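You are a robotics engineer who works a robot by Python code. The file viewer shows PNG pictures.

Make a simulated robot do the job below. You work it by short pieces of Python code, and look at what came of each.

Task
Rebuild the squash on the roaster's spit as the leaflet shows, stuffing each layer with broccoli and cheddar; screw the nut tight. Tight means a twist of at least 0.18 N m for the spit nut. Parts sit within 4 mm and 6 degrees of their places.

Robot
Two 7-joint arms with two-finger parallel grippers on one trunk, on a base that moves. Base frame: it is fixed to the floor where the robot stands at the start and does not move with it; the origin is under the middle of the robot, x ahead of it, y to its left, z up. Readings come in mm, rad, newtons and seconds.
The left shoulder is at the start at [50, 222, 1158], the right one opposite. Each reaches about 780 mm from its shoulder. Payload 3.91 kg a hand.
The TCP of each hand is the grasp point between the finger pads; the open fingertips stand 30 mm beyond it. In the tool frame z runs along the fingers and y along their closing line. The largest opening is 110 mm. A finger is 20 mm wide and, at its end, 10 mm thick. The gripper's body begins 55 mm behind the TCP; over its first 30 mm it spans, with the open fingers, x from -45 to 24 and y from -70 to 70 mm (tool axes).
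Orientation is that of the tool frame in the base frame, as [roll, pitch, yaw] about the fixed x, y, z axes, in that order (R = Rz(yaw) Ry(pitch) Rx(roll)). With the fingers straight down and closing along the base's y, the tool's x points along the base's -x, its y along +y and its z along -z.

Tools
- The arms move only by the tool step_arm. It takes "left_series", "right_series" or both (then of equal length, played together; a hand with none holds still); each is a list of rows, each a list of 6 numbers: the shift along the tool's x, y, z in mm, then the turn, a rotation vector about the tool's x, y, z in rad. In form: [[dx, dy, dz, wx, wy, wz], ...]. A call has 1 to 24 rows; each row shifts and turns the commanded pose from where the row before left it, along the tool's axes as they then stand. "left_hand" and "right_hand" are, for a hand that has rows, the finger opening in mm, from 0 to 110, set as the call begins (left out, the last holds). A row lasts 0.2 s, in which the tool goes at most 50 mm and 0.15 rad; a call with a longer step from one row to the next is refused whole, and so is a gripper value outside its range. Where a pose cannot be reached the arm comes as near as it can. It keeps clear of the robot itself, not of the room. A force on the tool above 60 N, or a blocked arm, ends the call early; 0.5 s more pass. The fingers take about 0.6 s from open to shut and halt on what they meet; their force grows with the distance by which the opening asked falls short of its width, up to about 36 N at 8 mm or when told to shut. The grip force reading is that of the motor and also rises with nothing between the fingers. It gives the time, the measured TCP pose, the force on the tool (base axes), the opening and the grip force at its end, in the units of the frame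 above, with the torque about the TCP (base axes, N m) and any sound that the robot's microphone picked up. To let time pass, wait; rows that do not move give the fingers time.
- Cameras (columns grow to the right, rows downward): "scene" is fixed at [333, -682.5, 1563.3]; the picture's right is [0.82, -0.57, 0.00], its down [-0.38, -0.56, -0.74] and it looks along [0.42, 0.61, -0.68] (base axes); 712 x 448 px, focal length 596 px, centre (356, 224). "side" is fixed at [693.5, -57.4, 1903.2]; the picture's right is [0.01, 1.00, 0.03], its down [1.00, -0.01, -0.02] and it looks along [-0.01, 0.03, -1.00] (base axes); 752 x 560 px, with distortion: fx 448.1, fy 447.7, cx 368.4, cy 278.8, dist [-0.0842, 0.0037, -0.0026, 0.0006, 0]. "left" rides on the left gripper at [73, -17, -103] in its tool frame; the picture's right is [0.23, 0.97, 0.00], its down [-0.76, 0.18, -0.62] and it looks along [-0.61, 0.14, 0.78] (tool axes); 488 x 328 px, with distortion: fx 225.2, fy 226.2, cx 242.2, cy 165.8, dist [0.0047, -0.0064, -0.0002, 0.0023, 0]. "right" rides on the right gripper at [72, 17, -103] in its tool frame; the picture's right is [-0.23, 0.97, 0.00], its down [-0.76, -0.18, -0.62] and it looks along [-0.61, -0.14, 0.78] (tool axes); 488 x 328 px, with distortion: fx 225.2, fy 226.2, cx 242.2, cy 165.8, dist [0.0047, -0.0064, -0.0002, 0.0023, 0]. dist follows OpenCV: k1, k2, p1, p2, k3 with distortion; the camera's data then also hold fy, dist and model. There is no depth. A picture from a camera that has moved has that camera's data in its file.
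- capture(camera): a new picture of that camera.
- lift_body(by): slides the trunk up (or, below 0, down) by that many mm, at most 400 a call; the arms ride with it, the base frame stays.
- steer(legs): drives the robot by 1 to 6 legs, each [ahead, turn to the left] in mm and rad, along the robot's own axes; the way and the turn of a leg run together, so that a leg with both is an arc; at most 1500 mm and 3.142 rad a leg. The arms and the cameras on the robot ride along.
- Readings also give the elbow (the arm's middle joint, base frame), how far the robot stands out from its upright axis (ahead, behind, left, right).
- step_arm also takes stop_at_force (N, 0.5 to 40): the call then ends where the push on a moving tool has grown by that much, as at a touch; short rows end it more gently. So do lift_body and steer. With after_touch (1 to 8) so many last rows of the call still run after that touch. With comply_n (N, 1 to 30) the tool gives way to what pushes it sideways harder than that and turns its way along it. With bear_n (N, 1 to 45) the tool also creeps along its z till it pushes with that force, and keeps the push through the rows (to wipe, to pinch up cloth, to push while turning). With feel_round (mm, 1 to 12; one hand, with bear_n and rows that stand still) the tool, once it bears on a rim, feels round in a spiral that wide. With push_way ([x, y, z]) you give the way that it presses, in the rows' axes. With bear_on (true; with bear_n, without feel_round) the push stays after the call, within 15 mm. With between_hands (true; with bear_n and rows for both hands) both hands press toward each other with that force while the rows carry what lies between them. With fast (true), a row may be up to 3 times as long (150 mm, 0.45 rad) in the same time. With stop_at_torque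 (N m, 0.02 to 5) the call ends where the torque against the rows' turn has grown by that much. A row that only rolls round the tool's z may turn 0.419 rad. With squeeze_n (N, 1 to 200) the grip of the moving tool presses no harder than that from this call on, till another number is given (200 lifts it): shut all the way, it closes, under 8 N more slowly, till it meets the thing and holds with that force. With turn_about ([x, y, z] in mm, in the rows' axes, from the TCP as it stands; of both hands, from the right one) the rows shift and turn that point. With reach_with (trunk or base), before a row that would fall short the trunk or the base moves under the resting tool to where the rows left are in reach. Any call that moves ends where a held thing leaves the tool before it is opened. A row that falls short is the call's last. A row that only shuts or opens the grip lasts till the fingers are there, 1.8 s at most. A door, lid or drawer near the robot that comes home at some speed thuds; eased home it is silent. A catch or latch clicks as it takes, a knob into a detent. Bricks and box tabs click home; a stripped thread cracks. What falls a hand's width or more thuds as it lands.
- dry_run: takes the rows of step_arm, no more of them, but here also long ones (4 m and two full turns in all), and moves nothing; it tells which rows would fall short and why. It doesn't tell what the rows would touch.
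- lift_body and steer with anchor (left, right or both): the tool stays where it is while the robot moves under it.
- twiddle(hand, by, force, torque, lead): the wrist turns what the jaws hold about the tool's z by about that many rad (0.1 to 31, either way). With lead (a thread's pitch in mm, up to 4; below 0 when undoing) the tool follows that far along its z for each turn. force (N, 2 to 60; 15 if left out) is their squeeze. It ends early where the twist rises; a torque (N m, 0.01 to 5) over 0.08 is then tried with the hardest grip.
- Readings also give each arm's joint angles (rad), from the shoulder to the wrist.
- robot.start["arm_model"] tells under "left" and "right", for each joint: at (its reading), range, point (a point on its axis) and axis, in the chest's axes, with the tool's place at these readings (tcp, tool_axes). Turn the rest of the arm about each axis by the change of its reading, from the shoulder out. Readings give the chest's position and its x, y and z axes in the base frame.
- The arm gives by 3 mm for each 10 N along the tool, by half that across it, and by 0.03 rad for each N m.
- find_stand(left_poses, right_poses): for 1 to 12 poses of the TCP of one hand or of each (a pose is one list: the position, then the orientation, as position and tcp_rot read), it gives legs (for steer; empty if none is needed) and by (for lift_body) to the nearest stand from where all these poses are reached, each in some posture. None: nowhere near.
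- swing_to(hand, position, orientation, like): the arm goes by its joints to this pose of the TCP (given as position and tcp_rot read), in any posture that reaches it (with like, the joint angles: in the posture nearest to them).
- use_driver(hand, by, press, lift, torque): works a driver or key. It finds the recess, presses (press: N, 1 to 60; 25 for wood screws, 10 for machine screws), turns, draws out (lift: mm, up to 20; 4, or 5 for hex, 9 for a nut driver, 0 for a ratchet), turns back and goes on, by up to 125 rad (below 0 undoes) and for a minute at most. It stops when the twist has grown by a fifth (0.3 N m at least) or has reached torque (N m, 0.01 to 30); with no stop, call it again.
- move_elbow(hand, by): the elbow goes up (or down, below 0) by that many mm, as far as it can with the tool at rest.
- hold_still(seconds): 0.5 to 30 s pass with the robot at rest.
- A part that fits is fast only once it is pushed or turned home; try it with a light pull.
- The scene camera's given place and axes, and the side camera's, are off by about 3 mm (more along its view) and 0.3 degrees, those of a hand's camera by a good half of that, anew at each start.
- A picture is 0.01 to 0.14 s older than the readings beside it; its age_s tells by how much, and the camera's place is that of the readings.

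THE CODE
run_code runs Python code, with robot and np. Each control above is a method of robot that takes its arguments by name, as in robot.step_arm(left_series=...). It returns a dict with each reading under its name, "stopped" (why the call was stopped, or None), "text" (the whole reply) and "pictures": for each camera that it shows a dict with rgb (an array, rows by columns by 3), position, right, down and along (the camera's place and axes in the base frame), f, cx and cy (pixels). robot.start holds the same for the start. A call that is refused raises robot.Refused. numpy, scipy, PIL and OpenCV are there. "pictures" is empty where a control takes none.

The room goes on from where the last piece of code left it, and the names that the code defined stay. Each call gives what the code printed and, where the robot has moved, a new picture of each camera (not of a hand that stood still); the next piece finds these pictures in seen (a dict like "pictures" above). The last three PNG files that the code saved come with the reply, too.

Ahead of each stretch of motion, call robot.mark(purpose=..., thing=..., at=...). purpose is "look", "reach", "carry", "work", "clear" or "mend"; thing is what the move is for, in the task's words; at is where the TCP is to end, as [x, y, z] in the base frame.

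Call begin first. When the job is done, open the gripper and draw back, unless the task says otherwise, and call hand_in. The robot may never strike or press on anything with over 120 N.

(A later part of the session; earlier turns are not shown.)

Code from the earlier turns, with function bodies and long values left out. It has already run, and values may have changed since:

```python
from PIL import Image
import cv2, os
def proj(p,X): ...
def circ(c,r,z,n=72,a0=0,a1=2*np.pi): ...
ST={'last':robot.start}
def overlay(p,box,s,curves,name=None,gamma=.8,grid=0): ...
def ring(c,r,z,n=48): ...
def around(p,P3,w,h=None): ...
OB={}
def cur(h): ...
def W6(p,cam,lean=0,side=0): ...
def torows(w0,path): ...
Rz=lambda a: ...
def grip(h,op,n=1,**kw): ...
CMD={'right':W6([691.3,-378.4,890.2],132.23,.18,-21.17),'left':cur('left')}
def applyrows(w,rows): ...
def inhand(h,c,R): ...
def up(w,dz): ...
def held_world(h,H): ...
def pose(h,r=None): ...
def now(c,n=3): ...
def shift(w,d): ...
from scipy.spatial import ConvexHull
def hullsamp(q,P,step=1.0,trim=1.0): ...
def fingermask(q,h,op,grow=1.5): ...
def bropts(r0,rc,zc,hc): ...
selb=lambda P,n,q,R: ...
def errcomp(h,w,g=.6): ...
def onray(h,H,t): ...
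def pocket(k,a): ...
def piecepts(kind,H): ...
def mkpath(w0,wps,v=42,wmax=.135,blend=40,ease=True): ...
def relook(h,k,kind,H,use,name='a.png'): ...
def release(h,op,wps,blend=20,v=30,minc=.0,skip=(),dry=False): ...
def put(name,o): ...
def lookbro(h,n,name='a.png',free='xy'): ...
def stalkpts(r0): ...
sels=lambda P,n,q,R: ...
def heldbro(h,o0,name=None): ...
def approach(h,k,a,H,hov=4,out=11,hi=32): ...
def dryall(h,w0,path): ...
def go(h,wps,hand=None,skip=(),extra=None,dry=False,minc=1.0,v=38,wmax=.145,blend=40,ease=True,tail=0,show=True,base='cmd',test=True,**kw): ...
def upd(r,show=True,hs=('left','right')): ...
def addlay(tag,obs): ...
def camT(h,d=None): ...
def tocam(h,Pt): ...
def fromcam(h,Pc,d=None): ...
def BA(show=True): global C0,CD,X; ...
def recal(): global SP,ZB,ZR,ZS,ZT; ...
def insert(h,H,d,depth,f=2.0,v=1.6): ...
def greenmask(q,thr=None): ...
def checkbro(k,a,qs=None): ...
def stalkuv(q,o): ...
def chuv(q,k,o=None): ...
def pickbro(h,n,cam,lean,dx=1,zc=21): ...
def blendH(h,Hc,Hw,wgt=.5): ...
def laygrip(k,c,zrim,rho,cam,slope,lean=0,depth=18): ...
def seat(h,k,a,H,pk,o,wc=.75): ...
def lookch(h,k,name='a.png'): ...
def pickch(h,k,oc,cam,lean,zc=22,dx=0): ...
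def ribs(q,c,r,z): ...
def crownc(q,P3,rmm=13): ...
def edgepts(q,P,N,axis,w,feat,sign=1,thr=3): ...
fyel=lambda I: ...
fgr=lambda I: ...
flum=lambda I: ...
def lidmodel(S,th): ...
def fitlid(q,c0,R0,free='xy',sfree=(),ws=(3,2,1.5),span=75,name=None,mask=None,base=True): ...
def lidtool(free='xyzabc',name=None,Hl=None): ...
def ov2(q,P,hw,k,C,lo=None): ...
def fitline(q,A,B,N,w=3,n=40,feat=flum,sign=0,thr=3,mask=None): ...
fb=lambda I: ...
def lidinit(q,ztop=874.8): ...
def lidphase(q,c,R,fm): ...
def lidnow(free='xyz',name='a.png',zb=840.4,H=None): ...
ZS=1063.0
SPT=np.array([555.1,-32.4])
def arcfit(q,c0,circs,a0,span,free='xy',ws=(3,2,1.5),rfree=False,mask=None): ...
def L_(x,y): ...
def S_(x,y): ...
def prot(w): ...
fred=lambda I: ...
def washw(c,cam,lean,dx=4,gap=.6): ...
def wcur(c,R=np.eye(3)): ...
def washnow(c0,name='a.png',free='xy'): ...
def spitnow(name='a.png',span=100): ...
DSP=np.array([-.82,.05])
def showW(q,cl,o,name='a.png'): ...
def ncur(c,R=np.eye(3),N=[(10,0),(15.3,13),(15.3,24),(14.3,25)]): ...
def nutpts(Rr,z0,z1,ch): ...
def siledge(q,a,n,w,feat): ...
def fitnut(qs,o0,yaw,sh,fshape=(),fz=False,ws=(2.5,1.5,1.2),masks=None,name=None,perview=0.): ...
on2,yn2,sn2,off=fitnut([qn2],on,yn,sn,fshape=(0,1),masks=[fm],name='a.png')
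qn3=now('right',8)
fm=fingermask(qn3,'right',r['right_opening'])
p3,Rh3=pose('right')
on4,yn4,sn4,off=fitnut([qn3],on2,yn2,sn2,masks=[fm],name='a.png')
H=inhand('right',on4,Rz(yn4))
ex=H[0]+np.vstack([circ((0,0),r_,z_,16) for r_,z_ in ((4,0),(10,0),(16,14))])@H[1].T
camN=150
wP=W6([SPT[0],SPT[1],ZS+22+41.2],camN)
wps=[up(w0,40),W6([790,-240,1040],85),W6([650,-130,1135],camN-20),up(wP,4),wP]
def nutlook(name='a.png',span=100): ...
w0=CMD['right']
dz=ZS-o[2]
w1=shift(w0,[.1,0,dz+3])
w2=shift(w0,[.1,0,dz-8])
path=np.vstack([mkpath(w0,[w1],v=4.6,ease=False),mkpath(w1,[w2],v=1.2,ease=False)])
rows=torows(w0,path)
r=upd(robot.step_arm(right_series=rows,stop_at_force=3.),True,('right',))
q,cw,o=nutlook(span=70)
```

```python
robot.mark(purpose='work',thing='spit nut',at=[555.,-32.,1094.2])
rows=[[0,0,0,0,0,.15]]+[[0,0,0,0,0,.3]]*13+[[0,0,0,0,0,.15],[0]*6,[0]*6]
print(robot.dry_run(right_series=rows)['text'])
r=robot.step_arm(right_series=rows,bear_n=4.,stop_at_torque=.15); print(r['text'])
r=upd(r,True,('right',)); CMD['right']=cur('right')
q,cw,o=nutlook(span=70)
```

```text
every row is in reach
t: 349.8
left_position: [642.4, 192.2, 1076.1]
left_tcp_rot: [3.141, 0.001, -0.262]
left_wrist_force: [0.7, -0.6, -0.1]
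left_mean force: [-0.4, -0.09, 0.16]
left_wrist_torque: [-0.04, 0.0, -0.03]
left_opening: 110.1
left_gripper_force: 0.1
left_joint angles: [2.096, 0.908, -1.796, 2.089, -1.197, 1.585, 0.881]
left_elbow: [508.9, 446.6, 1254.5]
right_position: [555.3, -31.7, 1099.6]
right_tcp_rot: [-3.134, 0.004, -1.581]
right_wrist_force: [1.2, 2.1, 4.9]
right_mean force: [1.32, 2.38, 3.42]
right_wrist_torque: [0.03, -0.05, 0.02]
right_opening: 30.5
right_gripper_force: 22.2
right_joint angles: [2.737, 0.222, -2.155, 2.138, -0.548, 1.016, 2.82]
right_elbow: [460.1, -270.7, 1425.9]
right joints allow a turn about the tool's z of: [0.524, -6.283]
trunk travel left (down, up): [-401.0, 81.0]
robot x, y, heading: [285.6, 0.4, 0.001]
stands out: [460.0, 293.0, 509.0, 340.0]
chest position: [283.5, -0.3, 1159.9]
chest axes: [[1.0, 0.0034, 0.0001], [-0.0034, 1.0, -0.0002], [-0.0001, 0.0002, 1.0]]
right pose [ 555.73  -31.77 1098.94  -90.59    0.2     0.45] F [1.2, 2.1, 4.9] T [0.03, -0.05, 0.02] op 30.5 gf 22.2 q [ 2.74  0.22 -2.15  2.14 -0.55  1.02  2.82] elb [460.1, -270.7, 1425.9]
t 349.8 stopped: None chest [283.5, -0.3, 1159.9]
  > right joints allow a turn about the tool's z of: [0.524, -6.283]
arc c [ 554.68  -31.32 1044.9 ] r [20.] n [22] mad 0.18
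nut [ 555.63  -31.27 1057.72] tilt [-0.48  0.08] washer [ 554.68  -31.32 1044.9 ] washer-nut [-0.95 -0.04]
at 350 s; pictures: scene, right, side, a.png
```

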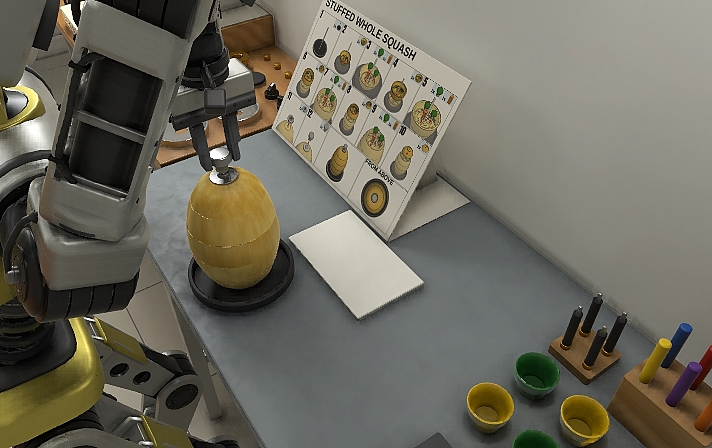

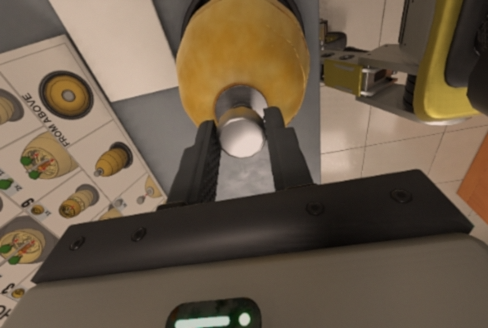

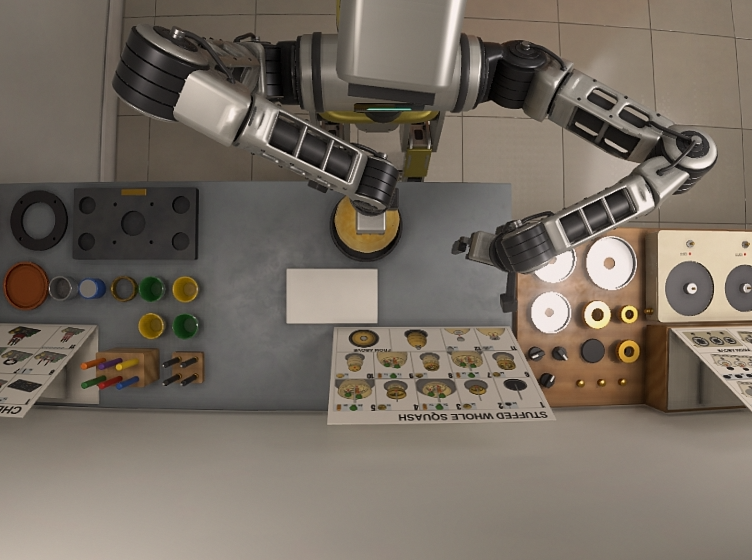

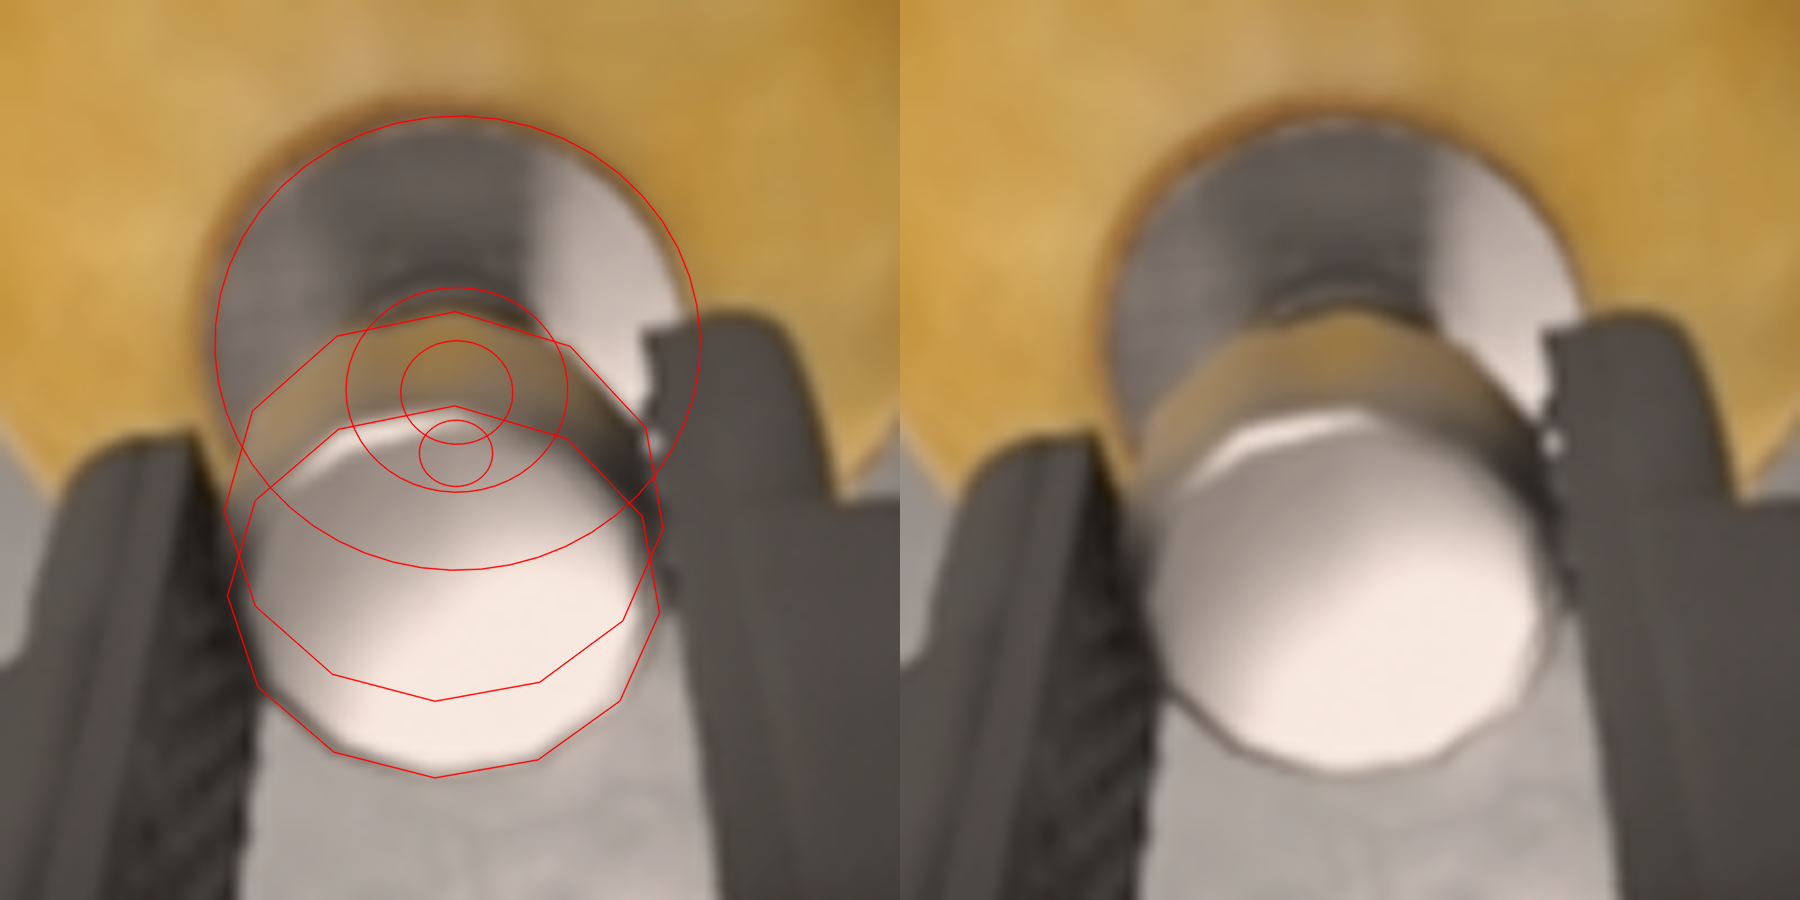

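```python
REF=dict(side=now('side',8),scene=now('scene',8),left=now('left',8))
def nutside(name='b.png',z0=None):
    qc=now('scene',10); o,Rw=held_world('right',H); o=np.r_[SPT,o[2] if z0 is None else z0]
    C=[ring(o,r_,o[2]+z_) for r_,z_ in [(9,0),(16,14.8),(15,26.3)]]+[ring(np.r_[SPT,0],r_,z_) for r_,z_ in [(20,1046.9),(8.9,1052.9)]]
    bx=around(qc,np.r_[SPT,1062],26); Image.fromarray(np.hstack([overlay(qc,bx,16,C),overlay(qc,bx,16,[])])).save(name); return qc
q1=nutside('a.png')
r=robot.twiddle(hand='right',by=8.,force=15.,torque=.07,lead=2.); print(r['text'])
r=upd(r,True,('right',)); CMD['right']=cur('right')
q2=nutside('b.png')
```

```text
t: 385.2
left_position: [642.4, 192.0, 1076.1]
left_tcp_rot: [3.141, 0.001, -0.262]
left_wrist_force: [0.1, 0.1, -0.4]
left_mean force: [0.11, 0.09, 0.07]
left_wrist_torque: [0.0, 0.01, -0.01]
left_opening: 110.1
left_gripper_force: 0.0
left_joint angles: [2.094, 0.908, -1.796, 2.089, -1.197, 1.585, 0.881]
left_elbow: [508.9, 446.6, 1254.5]
right_position: [555.7, -31.8, 1098.2]
right_tcp_rot: [-3.141, 0.002, -0.175]
right_wrist_force: [-0.2, 0.4, 0.1]
right_mean force: [0.13, 0.23, 0.05]
right_wrist_torque: [0.01, 0.02, 0.0]
right_opening: 47.6
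right_gripper_force: 0.0
right_joint angles: [2.232, 0.396, -1.696, 2.135, -0.972, 1.382, 1.817]
right_elbow: [556.8, -316.7, 1331.6]
trunk travel left (down, up): [-401.0, 81.0]
robot x, y, heading: [285.6, 0.4, 0.001]
stands out: [460.0, 293.0, 509.0, 375.0]
chest position: [283.5, -0.5, 1160.1]
chest axes: [[1.0, 0.0033, 0.0], [-0.0033, 1.0, 0.0], [0.0, 0.0, 1.0]]
fingers rolled: 7.994
strokes: 4
right pose [ 555.02  -31.51 1097.94  -10.01    0.13    0.05] F [-0.2, 0.4, 0.1] T [0.01, 0.02, 0.0] op 47.6 gf 0.0 q [ 2.23  0.4  -1.7   2.13 -0.97  1.38  1.82] elb [556.8, -316.7, 1331.6]
t 385.2 stopped: None chest [283.5, -0.5, 1160.1]
  > fingers rolled: 7.994
  > strokes: 4
at 385 s; pictures: scene, right, side, a.png, b.png
```

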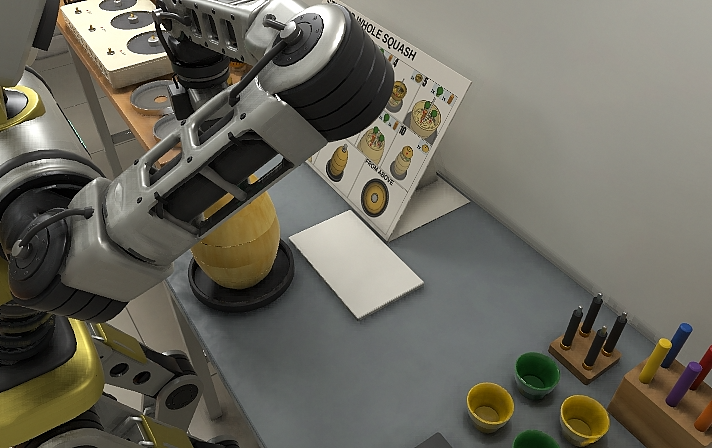

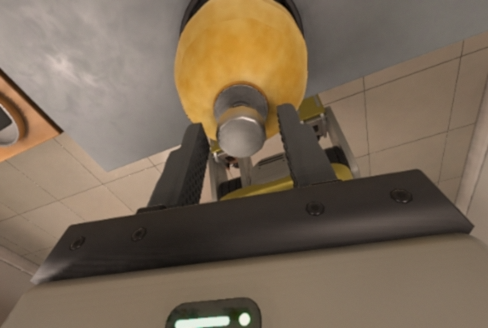

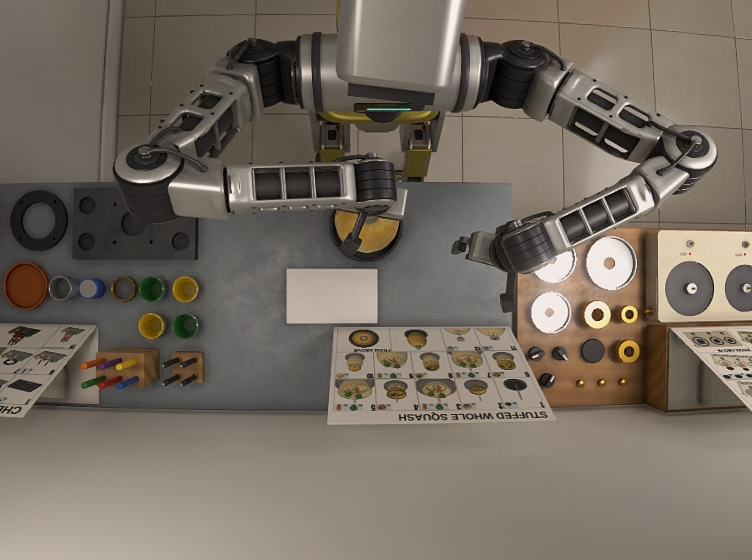

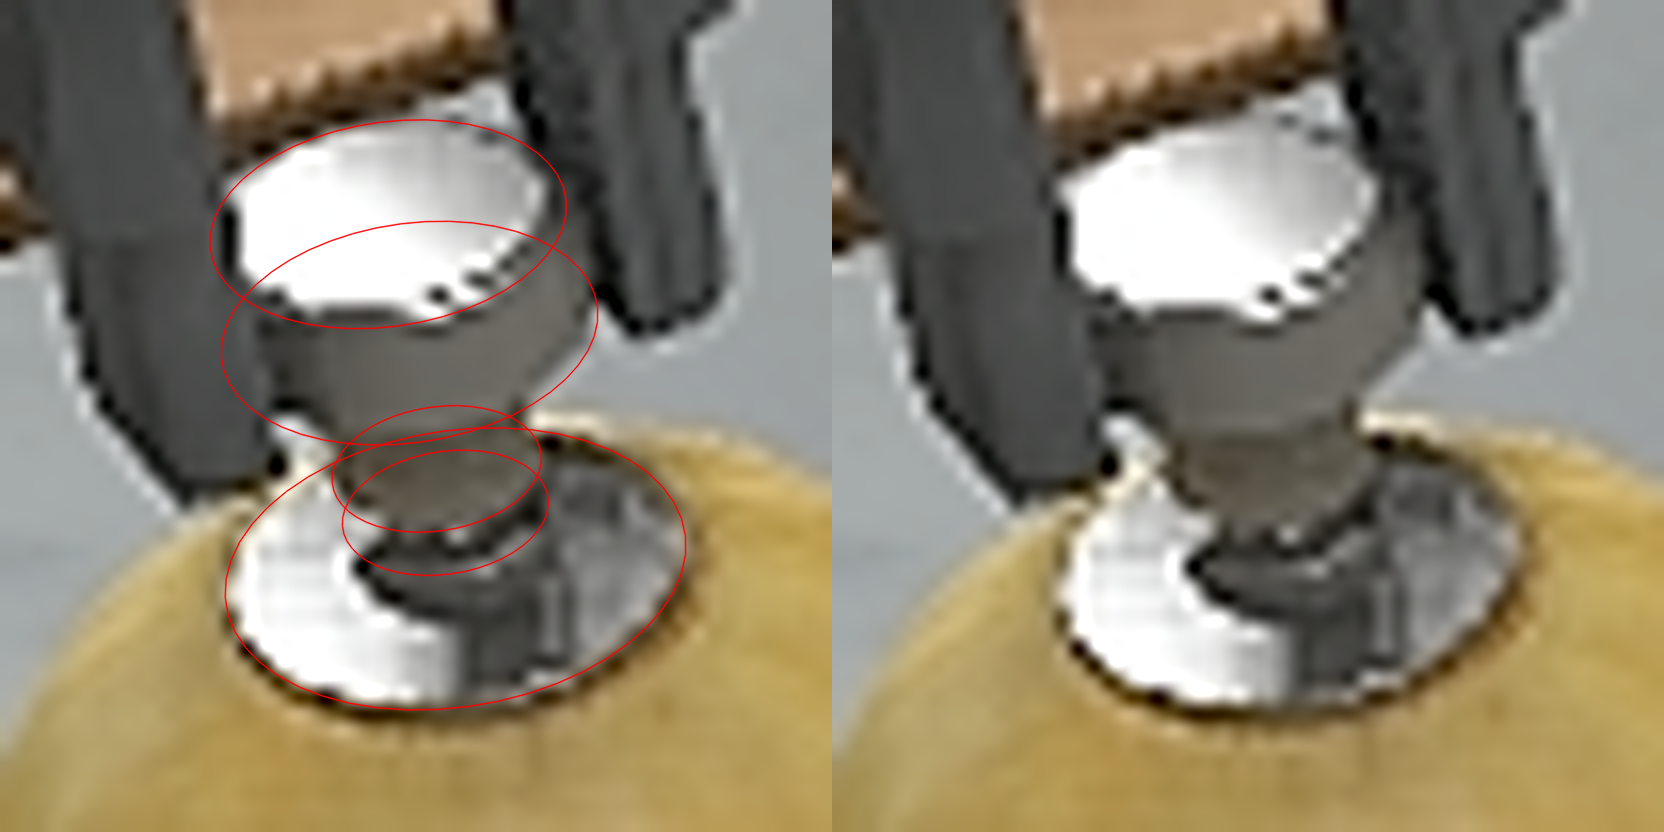

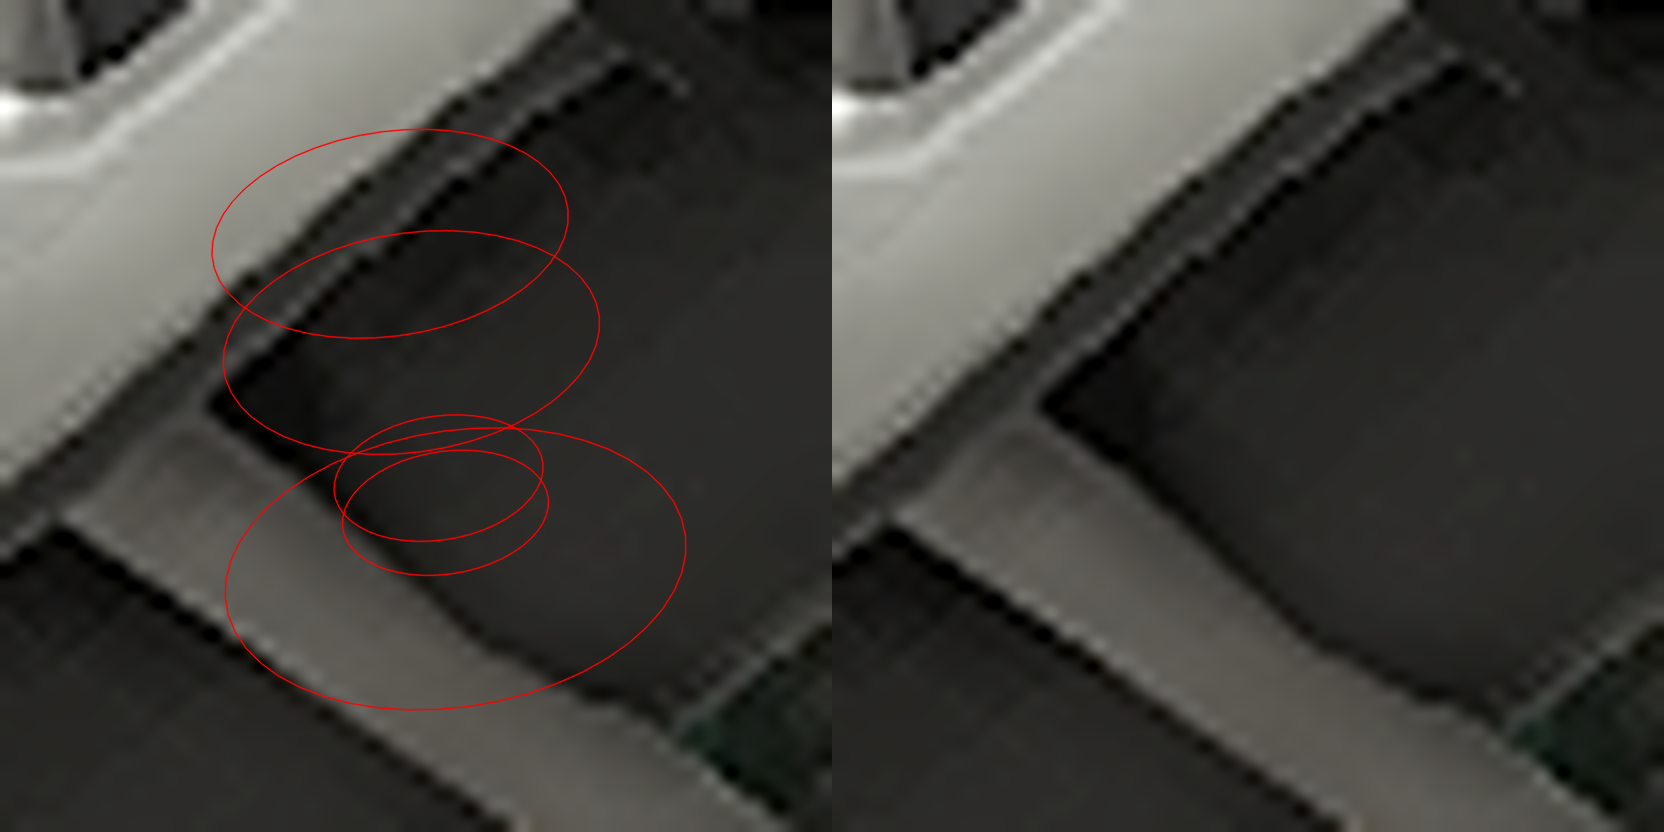

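```python
def nutheight(name='a.png',z0=1056.):
    q=now('right',10); fm=fingermask(q,'right',ST['last']['right_opening']); a0=cur('right')[3]+13; p,Rh=pose('right')
    cl,_=arcfit(q,OB['lid'][0],[(20.7,34.45,fgr,1,75)],a0,75,free='xy',ws=(1.5,1.2,1.),mask=fm)
    best=None
    for y0 in (0,10,20):
        on,yn,_,_=fitnut([q],np.r_[SPT,z0],y0,sn4,masks=[fm],name=None)
        P=on+nutpts(*sn4)@Rz(yn).T; I,J,T,n=hullsamp(q,P); a=proj(q,P[I]+(P[J]-P[I])*T[:,None]); e,ok=siledge(q,a,n,1.2,lambda I:I[...,0]*1.3-I[...,2]*.6)
        sc=np.mean(np.minimum(abs(((a-e)*n).sum(1))[ok],.5))
        if best is None or sc<best[0]: best=(sc,on,yn)
    _,on,yn=best; ax=np.r_[cl[:2]+DSP,0]; cp=np.array(q['position']); v=on+[0,0,20]-cp
    t=((ax-cp)[:2]@v[:2])/(v[:2]@v[:2]); zt=(cp+t*v)[2]-20
    print('axis',ax[:2],'nut z',round(zt,2),'lateral',(cp+t*v)[:2]-ax[:2],'yaw',round(yn%30,1),'tcp-axis',(p-ax)[:2])
    o=cp+t*v-[0,0,20]; C=[ring(cl,20.7,1044.95),ring(ax,20,1046.9),ring(ax,8.9,1052.9),o+nutpts(*sn4)[np.r_[:12,0]]@Rz(yn).T,o+nutpts(*sn4)[np.r_[24:36,24]]@Rz(yn).T]
    bx=around(q,np.r_[SPT,1064],46); Image.fromarray(np.hstack([overlay(q,bx,10,C,gamma=.8),overlay(q,bx,10,[],gamma=.8)])).save(name); return zt,yn,q
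zt,yn,q=nutheight()
```

```text
arc c [ 556.45  -32.26 1010.5 ] r [20.7] n [30] mad 0.14
nut [ 554.78  -31.89 1056.  ] yaw 3.6 shape [16.01 14.81 26.3   1.2 ] n [119] mad 0.18 
nut [ 554.79  -31.86 1056.  ] yaw 4.8 shape [16.01 14.81 26.3   1.2 ] n [120] mad 0.19 
nut [ 554.77  -31.85 1056.  ] yaw 21.6 shape [16.01 14.81 26.3   1.2 ] n [117] mad 0.37 
axis [555.63 -32.21] nut z 1057.55 lateral [-0.02 -0.04] yaw 3.6 tcp-axis [-0.61  0.7 ]
at 385 s; pictures: a.png
```

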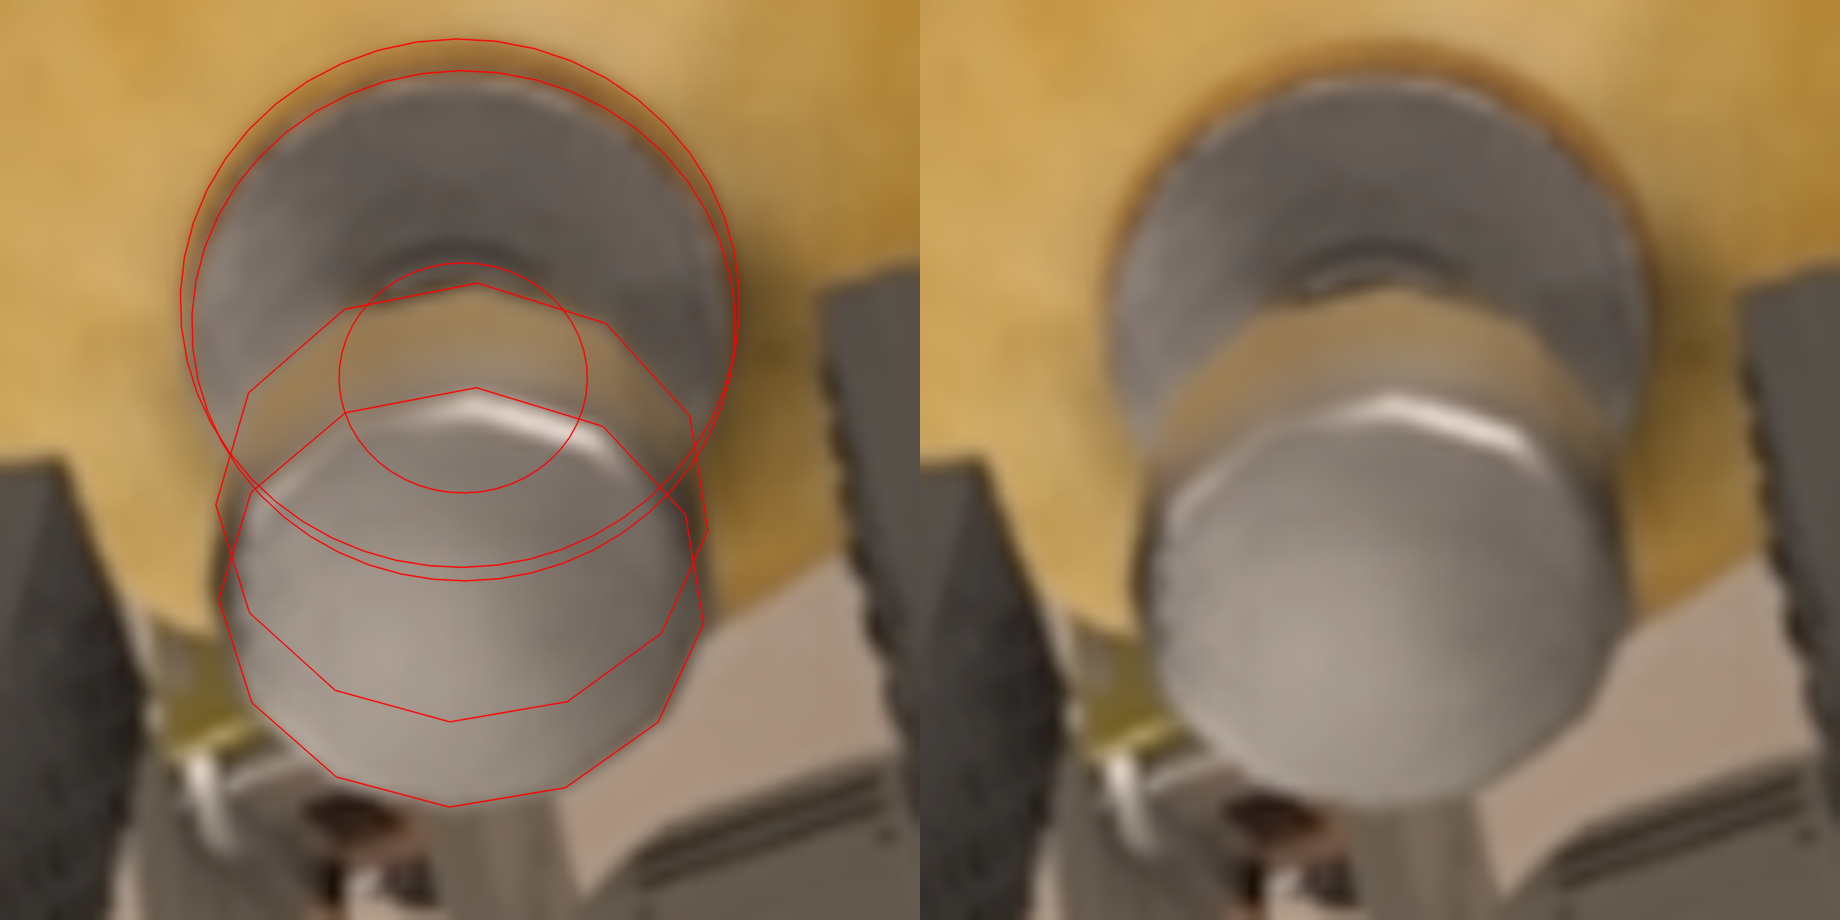

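```python
r=robot.twiddle(hand='right',by=26.,force=15.,torque=.07,lead=1.25); print(r['text'])
r=upd(r,True,('right',)); CMD['right']=cur('right')
zt,yn,q=nutheight(z0=1053.5)
```

```text
t: 440.9
left_position: [642.4, 192.0, 1076.1]
left_tcp_rot: [3.141, 0.001, -0.262]
left_wrist_force: [-0.3, -1.0, -0.3]
left_mean force: [-0.06, 0.0, 0.13]
left_wrist_torque: [0.02, 0.01, 0.01]
left_opening: 110.1
left_gripper_force: 0.1
left_joint angles: [2.094, 0.908, -1.796, 2.089, -1.197, 1.585, 0.881]
left_elbow: [508.9, 446.6, 1254.5]
right_position: [556.1, -32.1, 1095.9]
right_tcp_rot: [3.133, 0.006, 0.488]
right_wrist_force: [0.1, 0.0, 0.2]
right_mean force: [0.23, 0.28, 0.12]
right_wrist_torque: [0.01, -0.04, 0.01]
right_opening: 47.6
right_gripper_force: 0.0
right_joint angles: [2.135, 0.396, -1.616, 2.131, -1.03, 1.459, 1.206]
right_elbow: [573.6, -314.9, 1307.9]
trunk travel left (down, up): [-402.0, 81.0]
robot x, y, heading: [285.6, 0.4, 0.001]
stands out: [460.0, 293.0, 509.0, 372.0]
chest position: [283.6, -0.5, 1160.1]
chest axes: [[1.0, 0.0033, 0.0], [-0.0033, 1.0, 0.0], [0.0, 0.0, 1.0]]
fingers rolled: 12.828
strokes: 7
stopped: the twist at the wrist rose to the torque asked for
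right pose [ 555.51  -31.64 1095.58   27.91    0.38   -0.41] F [0.1, 0.0, 0.2] T [0.01, -0.04, 0.01] op 47.6 gf 0.0 q [ 2.13  0.4  -1.62  2.13 -1.03  1.46  1.21] elb [573.6, -314.9, 1307.9]
t 440.9 stopped: the twist at the wrist rose to the torque asked for chest [283.6, -0.5, 1160.1]
  > fingers rolled: 12.828
  > strokes: 7
  > stopped: the twist at the wrist rose to the torque asked for
arc c [ 557.    -32.48 1010.5 ] r [20.7] n [28] mad 0.1
nut [ 555.26  -32.56 1053.5 ] yaw 7.4 shape [16.01 14.81 26.3   1.2 ] n [123] mad 0.2 
nut [ 555.28  -32.55 1053.5 ] yaw 10.1 shape [16.01 14.81 26.3   1.2 ] n [121] mad 0.2 
nut [ 555.27  -32.51 1053.5 ] yaw 14.1 shape [16.01 14.81 26.3   1.2 ] n [122] mad 0.28 
axis [556.18 -32.43] nut z 1055.02 lateral [-0.03  0.12] yaw 10.1 tcp-axis [-0.66  0.79]
at 441 s; pictures: scene, right, side, a.png
```

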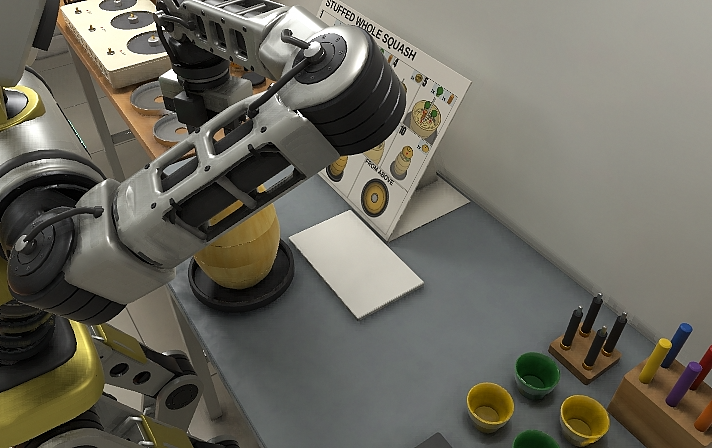

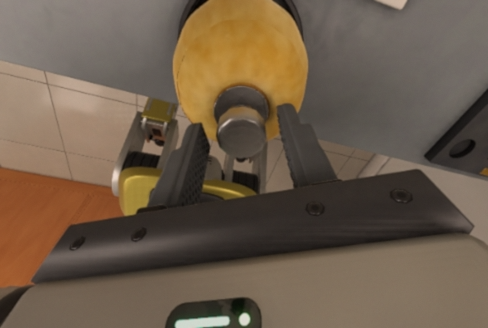

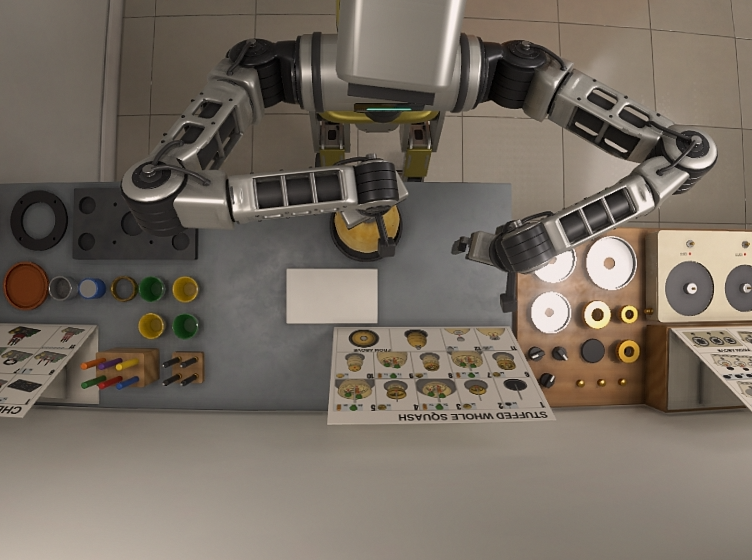

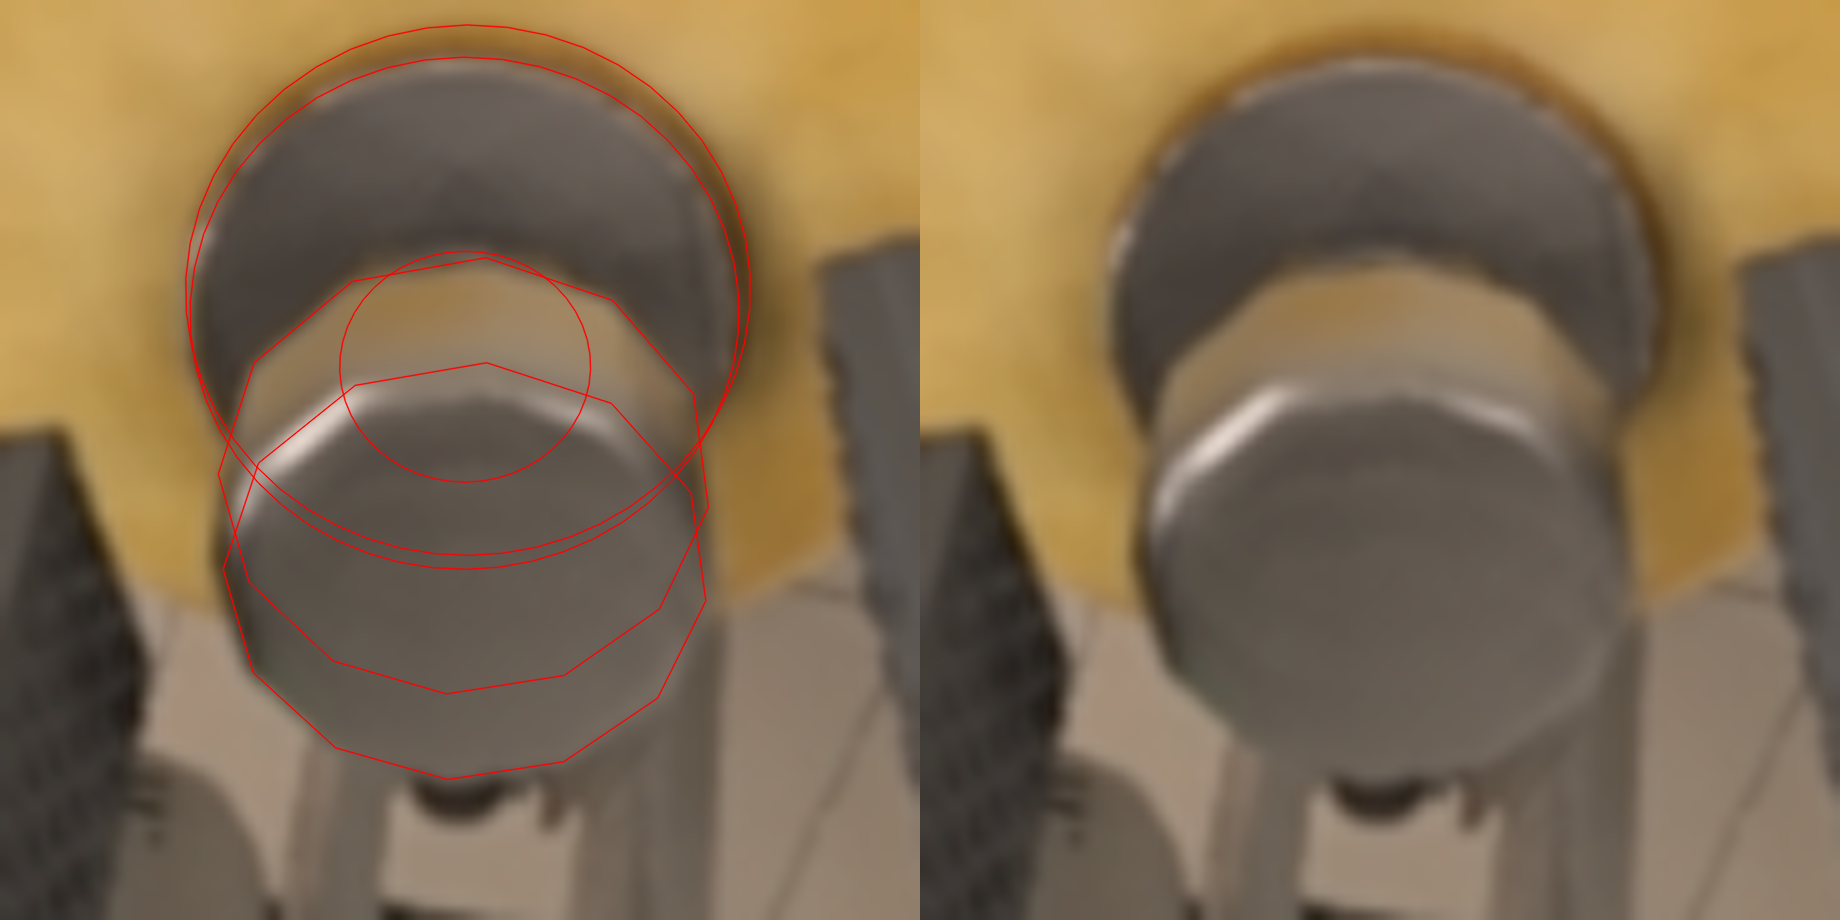

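```python
REF2=dict(side=now('side',8),scene=now('scene',8),left=now('left',8))
r=upd(robot.step_arm(right_series=[[0,.5,0,0,0,.03]],right_hand=0.,squeeze_n=200),True,('right',))
rows=[[0,0,.007,0,0,.035]]*11+[[0]*6]*3
r=robot.step_arm(right_series=rows,stop_at_torque=.24); print(r['text'])
r=upd(r,False,('right',)); CMD['right']=cur('right'); print(cur('right'))
def spin(ref,cam='left',name='b.png'):
    q=now(cam,8); a=ref[cam]['rgb'].astype(float); b=q['rgb'].astype(float)
    bx=(330,40,488,235) if cam=='left' else (180,190,300,320)
    A=a[bx[1]:bx[3],bx[0]:bx[2]]; B=b[bx[1]:bx[3],bx[0]:bx[2]]; D=np.clip(128+6*(B-A),0,255)
    Image.fromarray(cv2.resize(np.hstack([A,B,D]).astype(np.uint8),None,fx=4,fy=4,interpolation=cv2.INTER_CUBIC)).save(name)
spin(REF,'left')
```

```text
right pose [ 555.23  -31.16 1095.83   26.01    0.44   -0.35] F [0.3, -0.5, 0.3] T [-0.01, 0.01, 0.02] op 30.3 gf 36.6 q [ 2.14  0.4  -1.62  2.13 -1.03  1.46  1.24] elb [573.6, -317.4, 1311.4]
t 441.7 stopped: None chest [283.6, -0.5, 1160.1]
  > right joints allow a turn about the tool's z of: [2.443, -4.363]
t: 446.4
left_position: [642.4, 192.0, 1076.1]
left_tcp_rot: [3.141, 0.001, -0.262]
left_wrist_force: [1.2, -0.2, -0.2]
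left_wrist_torque: [0.0, 0.01, -0.02]
left_opening: 110.1
left_gripper_force: 0.0
left_joint angles: [2.094, 0.908, -1.796, 2.089, -1.197, 1.585, 0.881]
left_elbow: [508.9, 446.6, 1254.5]
right_position: [556.2, -32.1, 1095.9]
right_tcp_rot: [3.135, 0.008, 0.128]
right_wrist_force: [-0.7, -0.2, 0.0]
right_wrist_torque: [-0.03, 0.0, -0.08]
right_opening: 30.3
right_gripper_force: 35.5
right_joint angles: [2.187, 0.394, -1.665, 2.131, -0.998, 1.415, 1.536]
right_elbow: [561.4, -315.9, 1319.8]
right joints allow a turn about the tool's z of: [2.269, -4.712]
trunk travel left (down, up): [-402.0, 81.0]
robot x, y, heading: [285.6, 0.4, 0.001]
stands out: [460.0, 293.0, 509.0, 373.0]
chest position: [283.6, -0.5, 1160.1]
chest axes: [[1.0, 0.0033, 0.0], [-0.0033, 1.0, 0.0], [0.0, 0.0, 1.0]]
stopped in row 10 (right hand): the torque grew by the amount asked; the commanded pose is now the measured one
[ 555.65  -31.95 1096.09    7.33    0.45   -0.35]
at 446 s; pictures: scene, right, side, b.png
```

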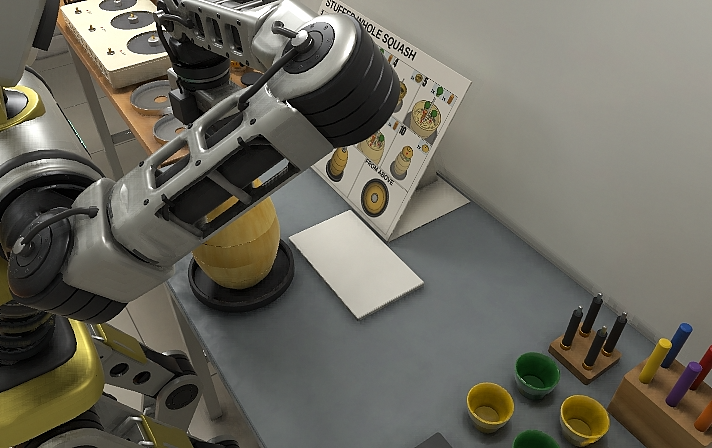

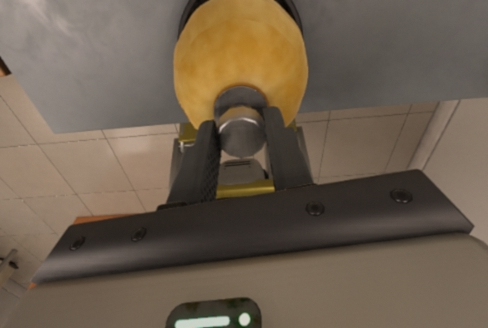

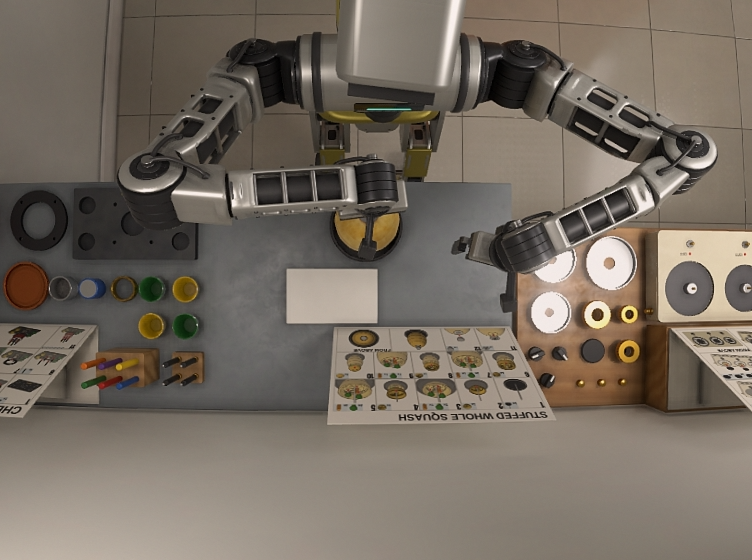

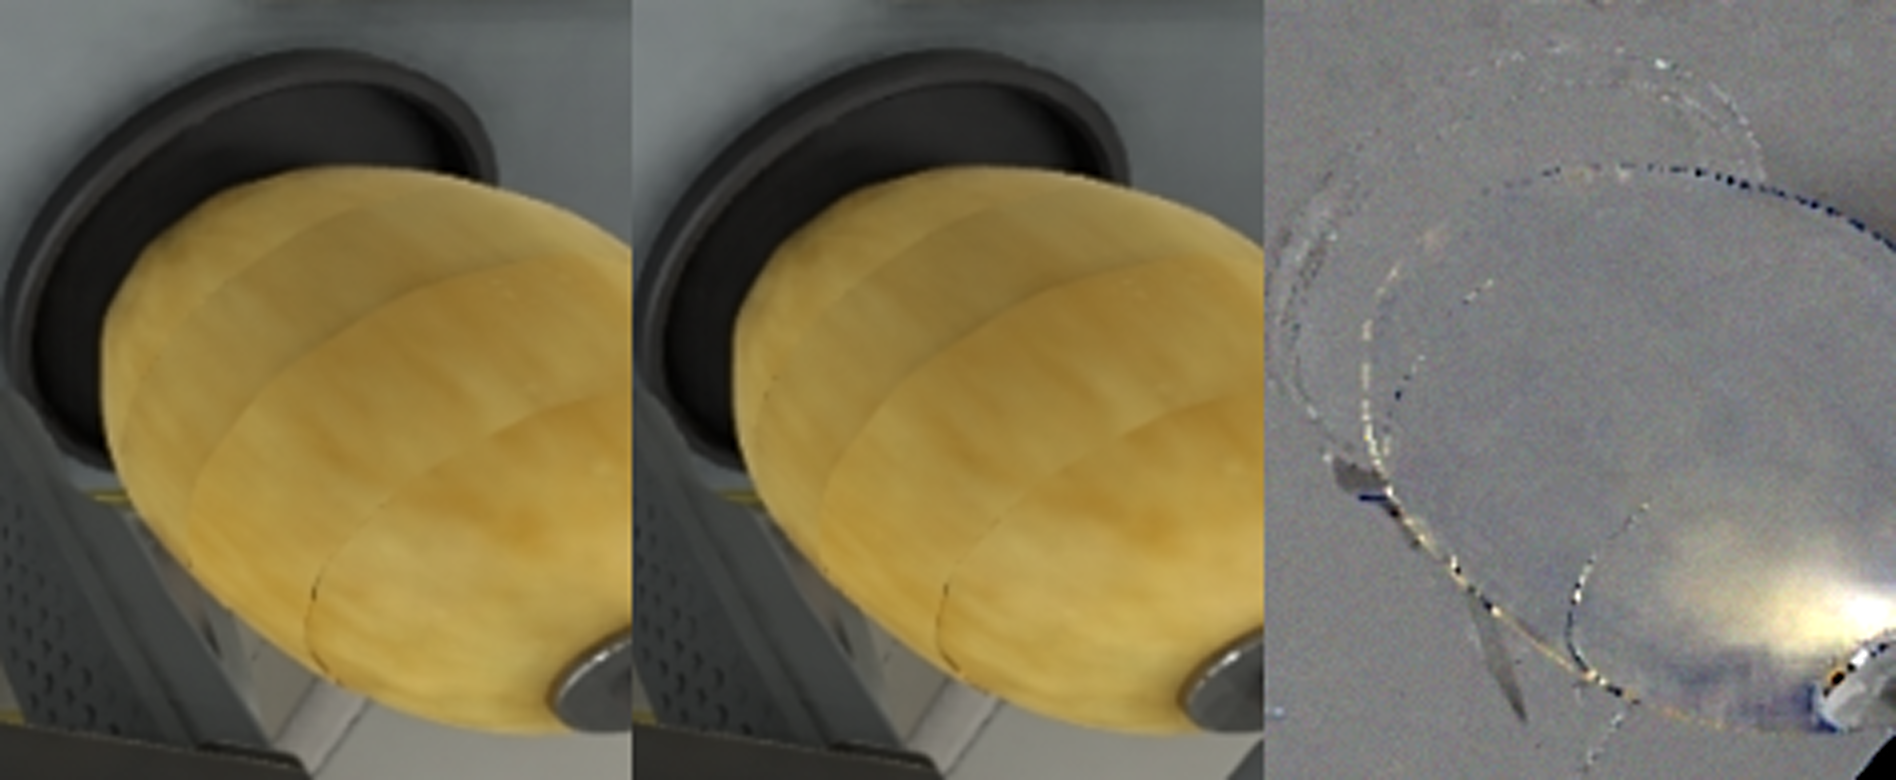

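```python
rows=[[0,0,0,0,0,.016]]*4+[[0]*6]*3
r=robot.step_arm(right_series=rows); print(r['stopped'],r['right_wrist_torque'],r['right_tcp_rot'],r['right_opening'],r['right_wrist_force'],[l for l in r['text'].split('\n') if 'sound' in l.lower() or 'hear' in l.lower()])
T=[r['right_wrist_torque'][2]]
for i in range(3):
    r=robot.hold_still(seconds=.5); T.append(r['right_wrist_torque'][2])
print(T,np.mean(T))
r=upd(r,False,('right',)); CMD['right']=cur('right'); print(cur('right'))
spin(REF,'left')
```

```text
None [-0.02, -0.01, 0.24] [3.134, 0.007, 0.076] 30.3 [-1.0, -1.4, 0.5] []
[0.24, 0.16, 0.15, 0.13] 0.17
[ 555.09  -32.32 1095.07    4.19    0.52   -0.41]
at 449 s; pictures: scene, right, side, b.png
```

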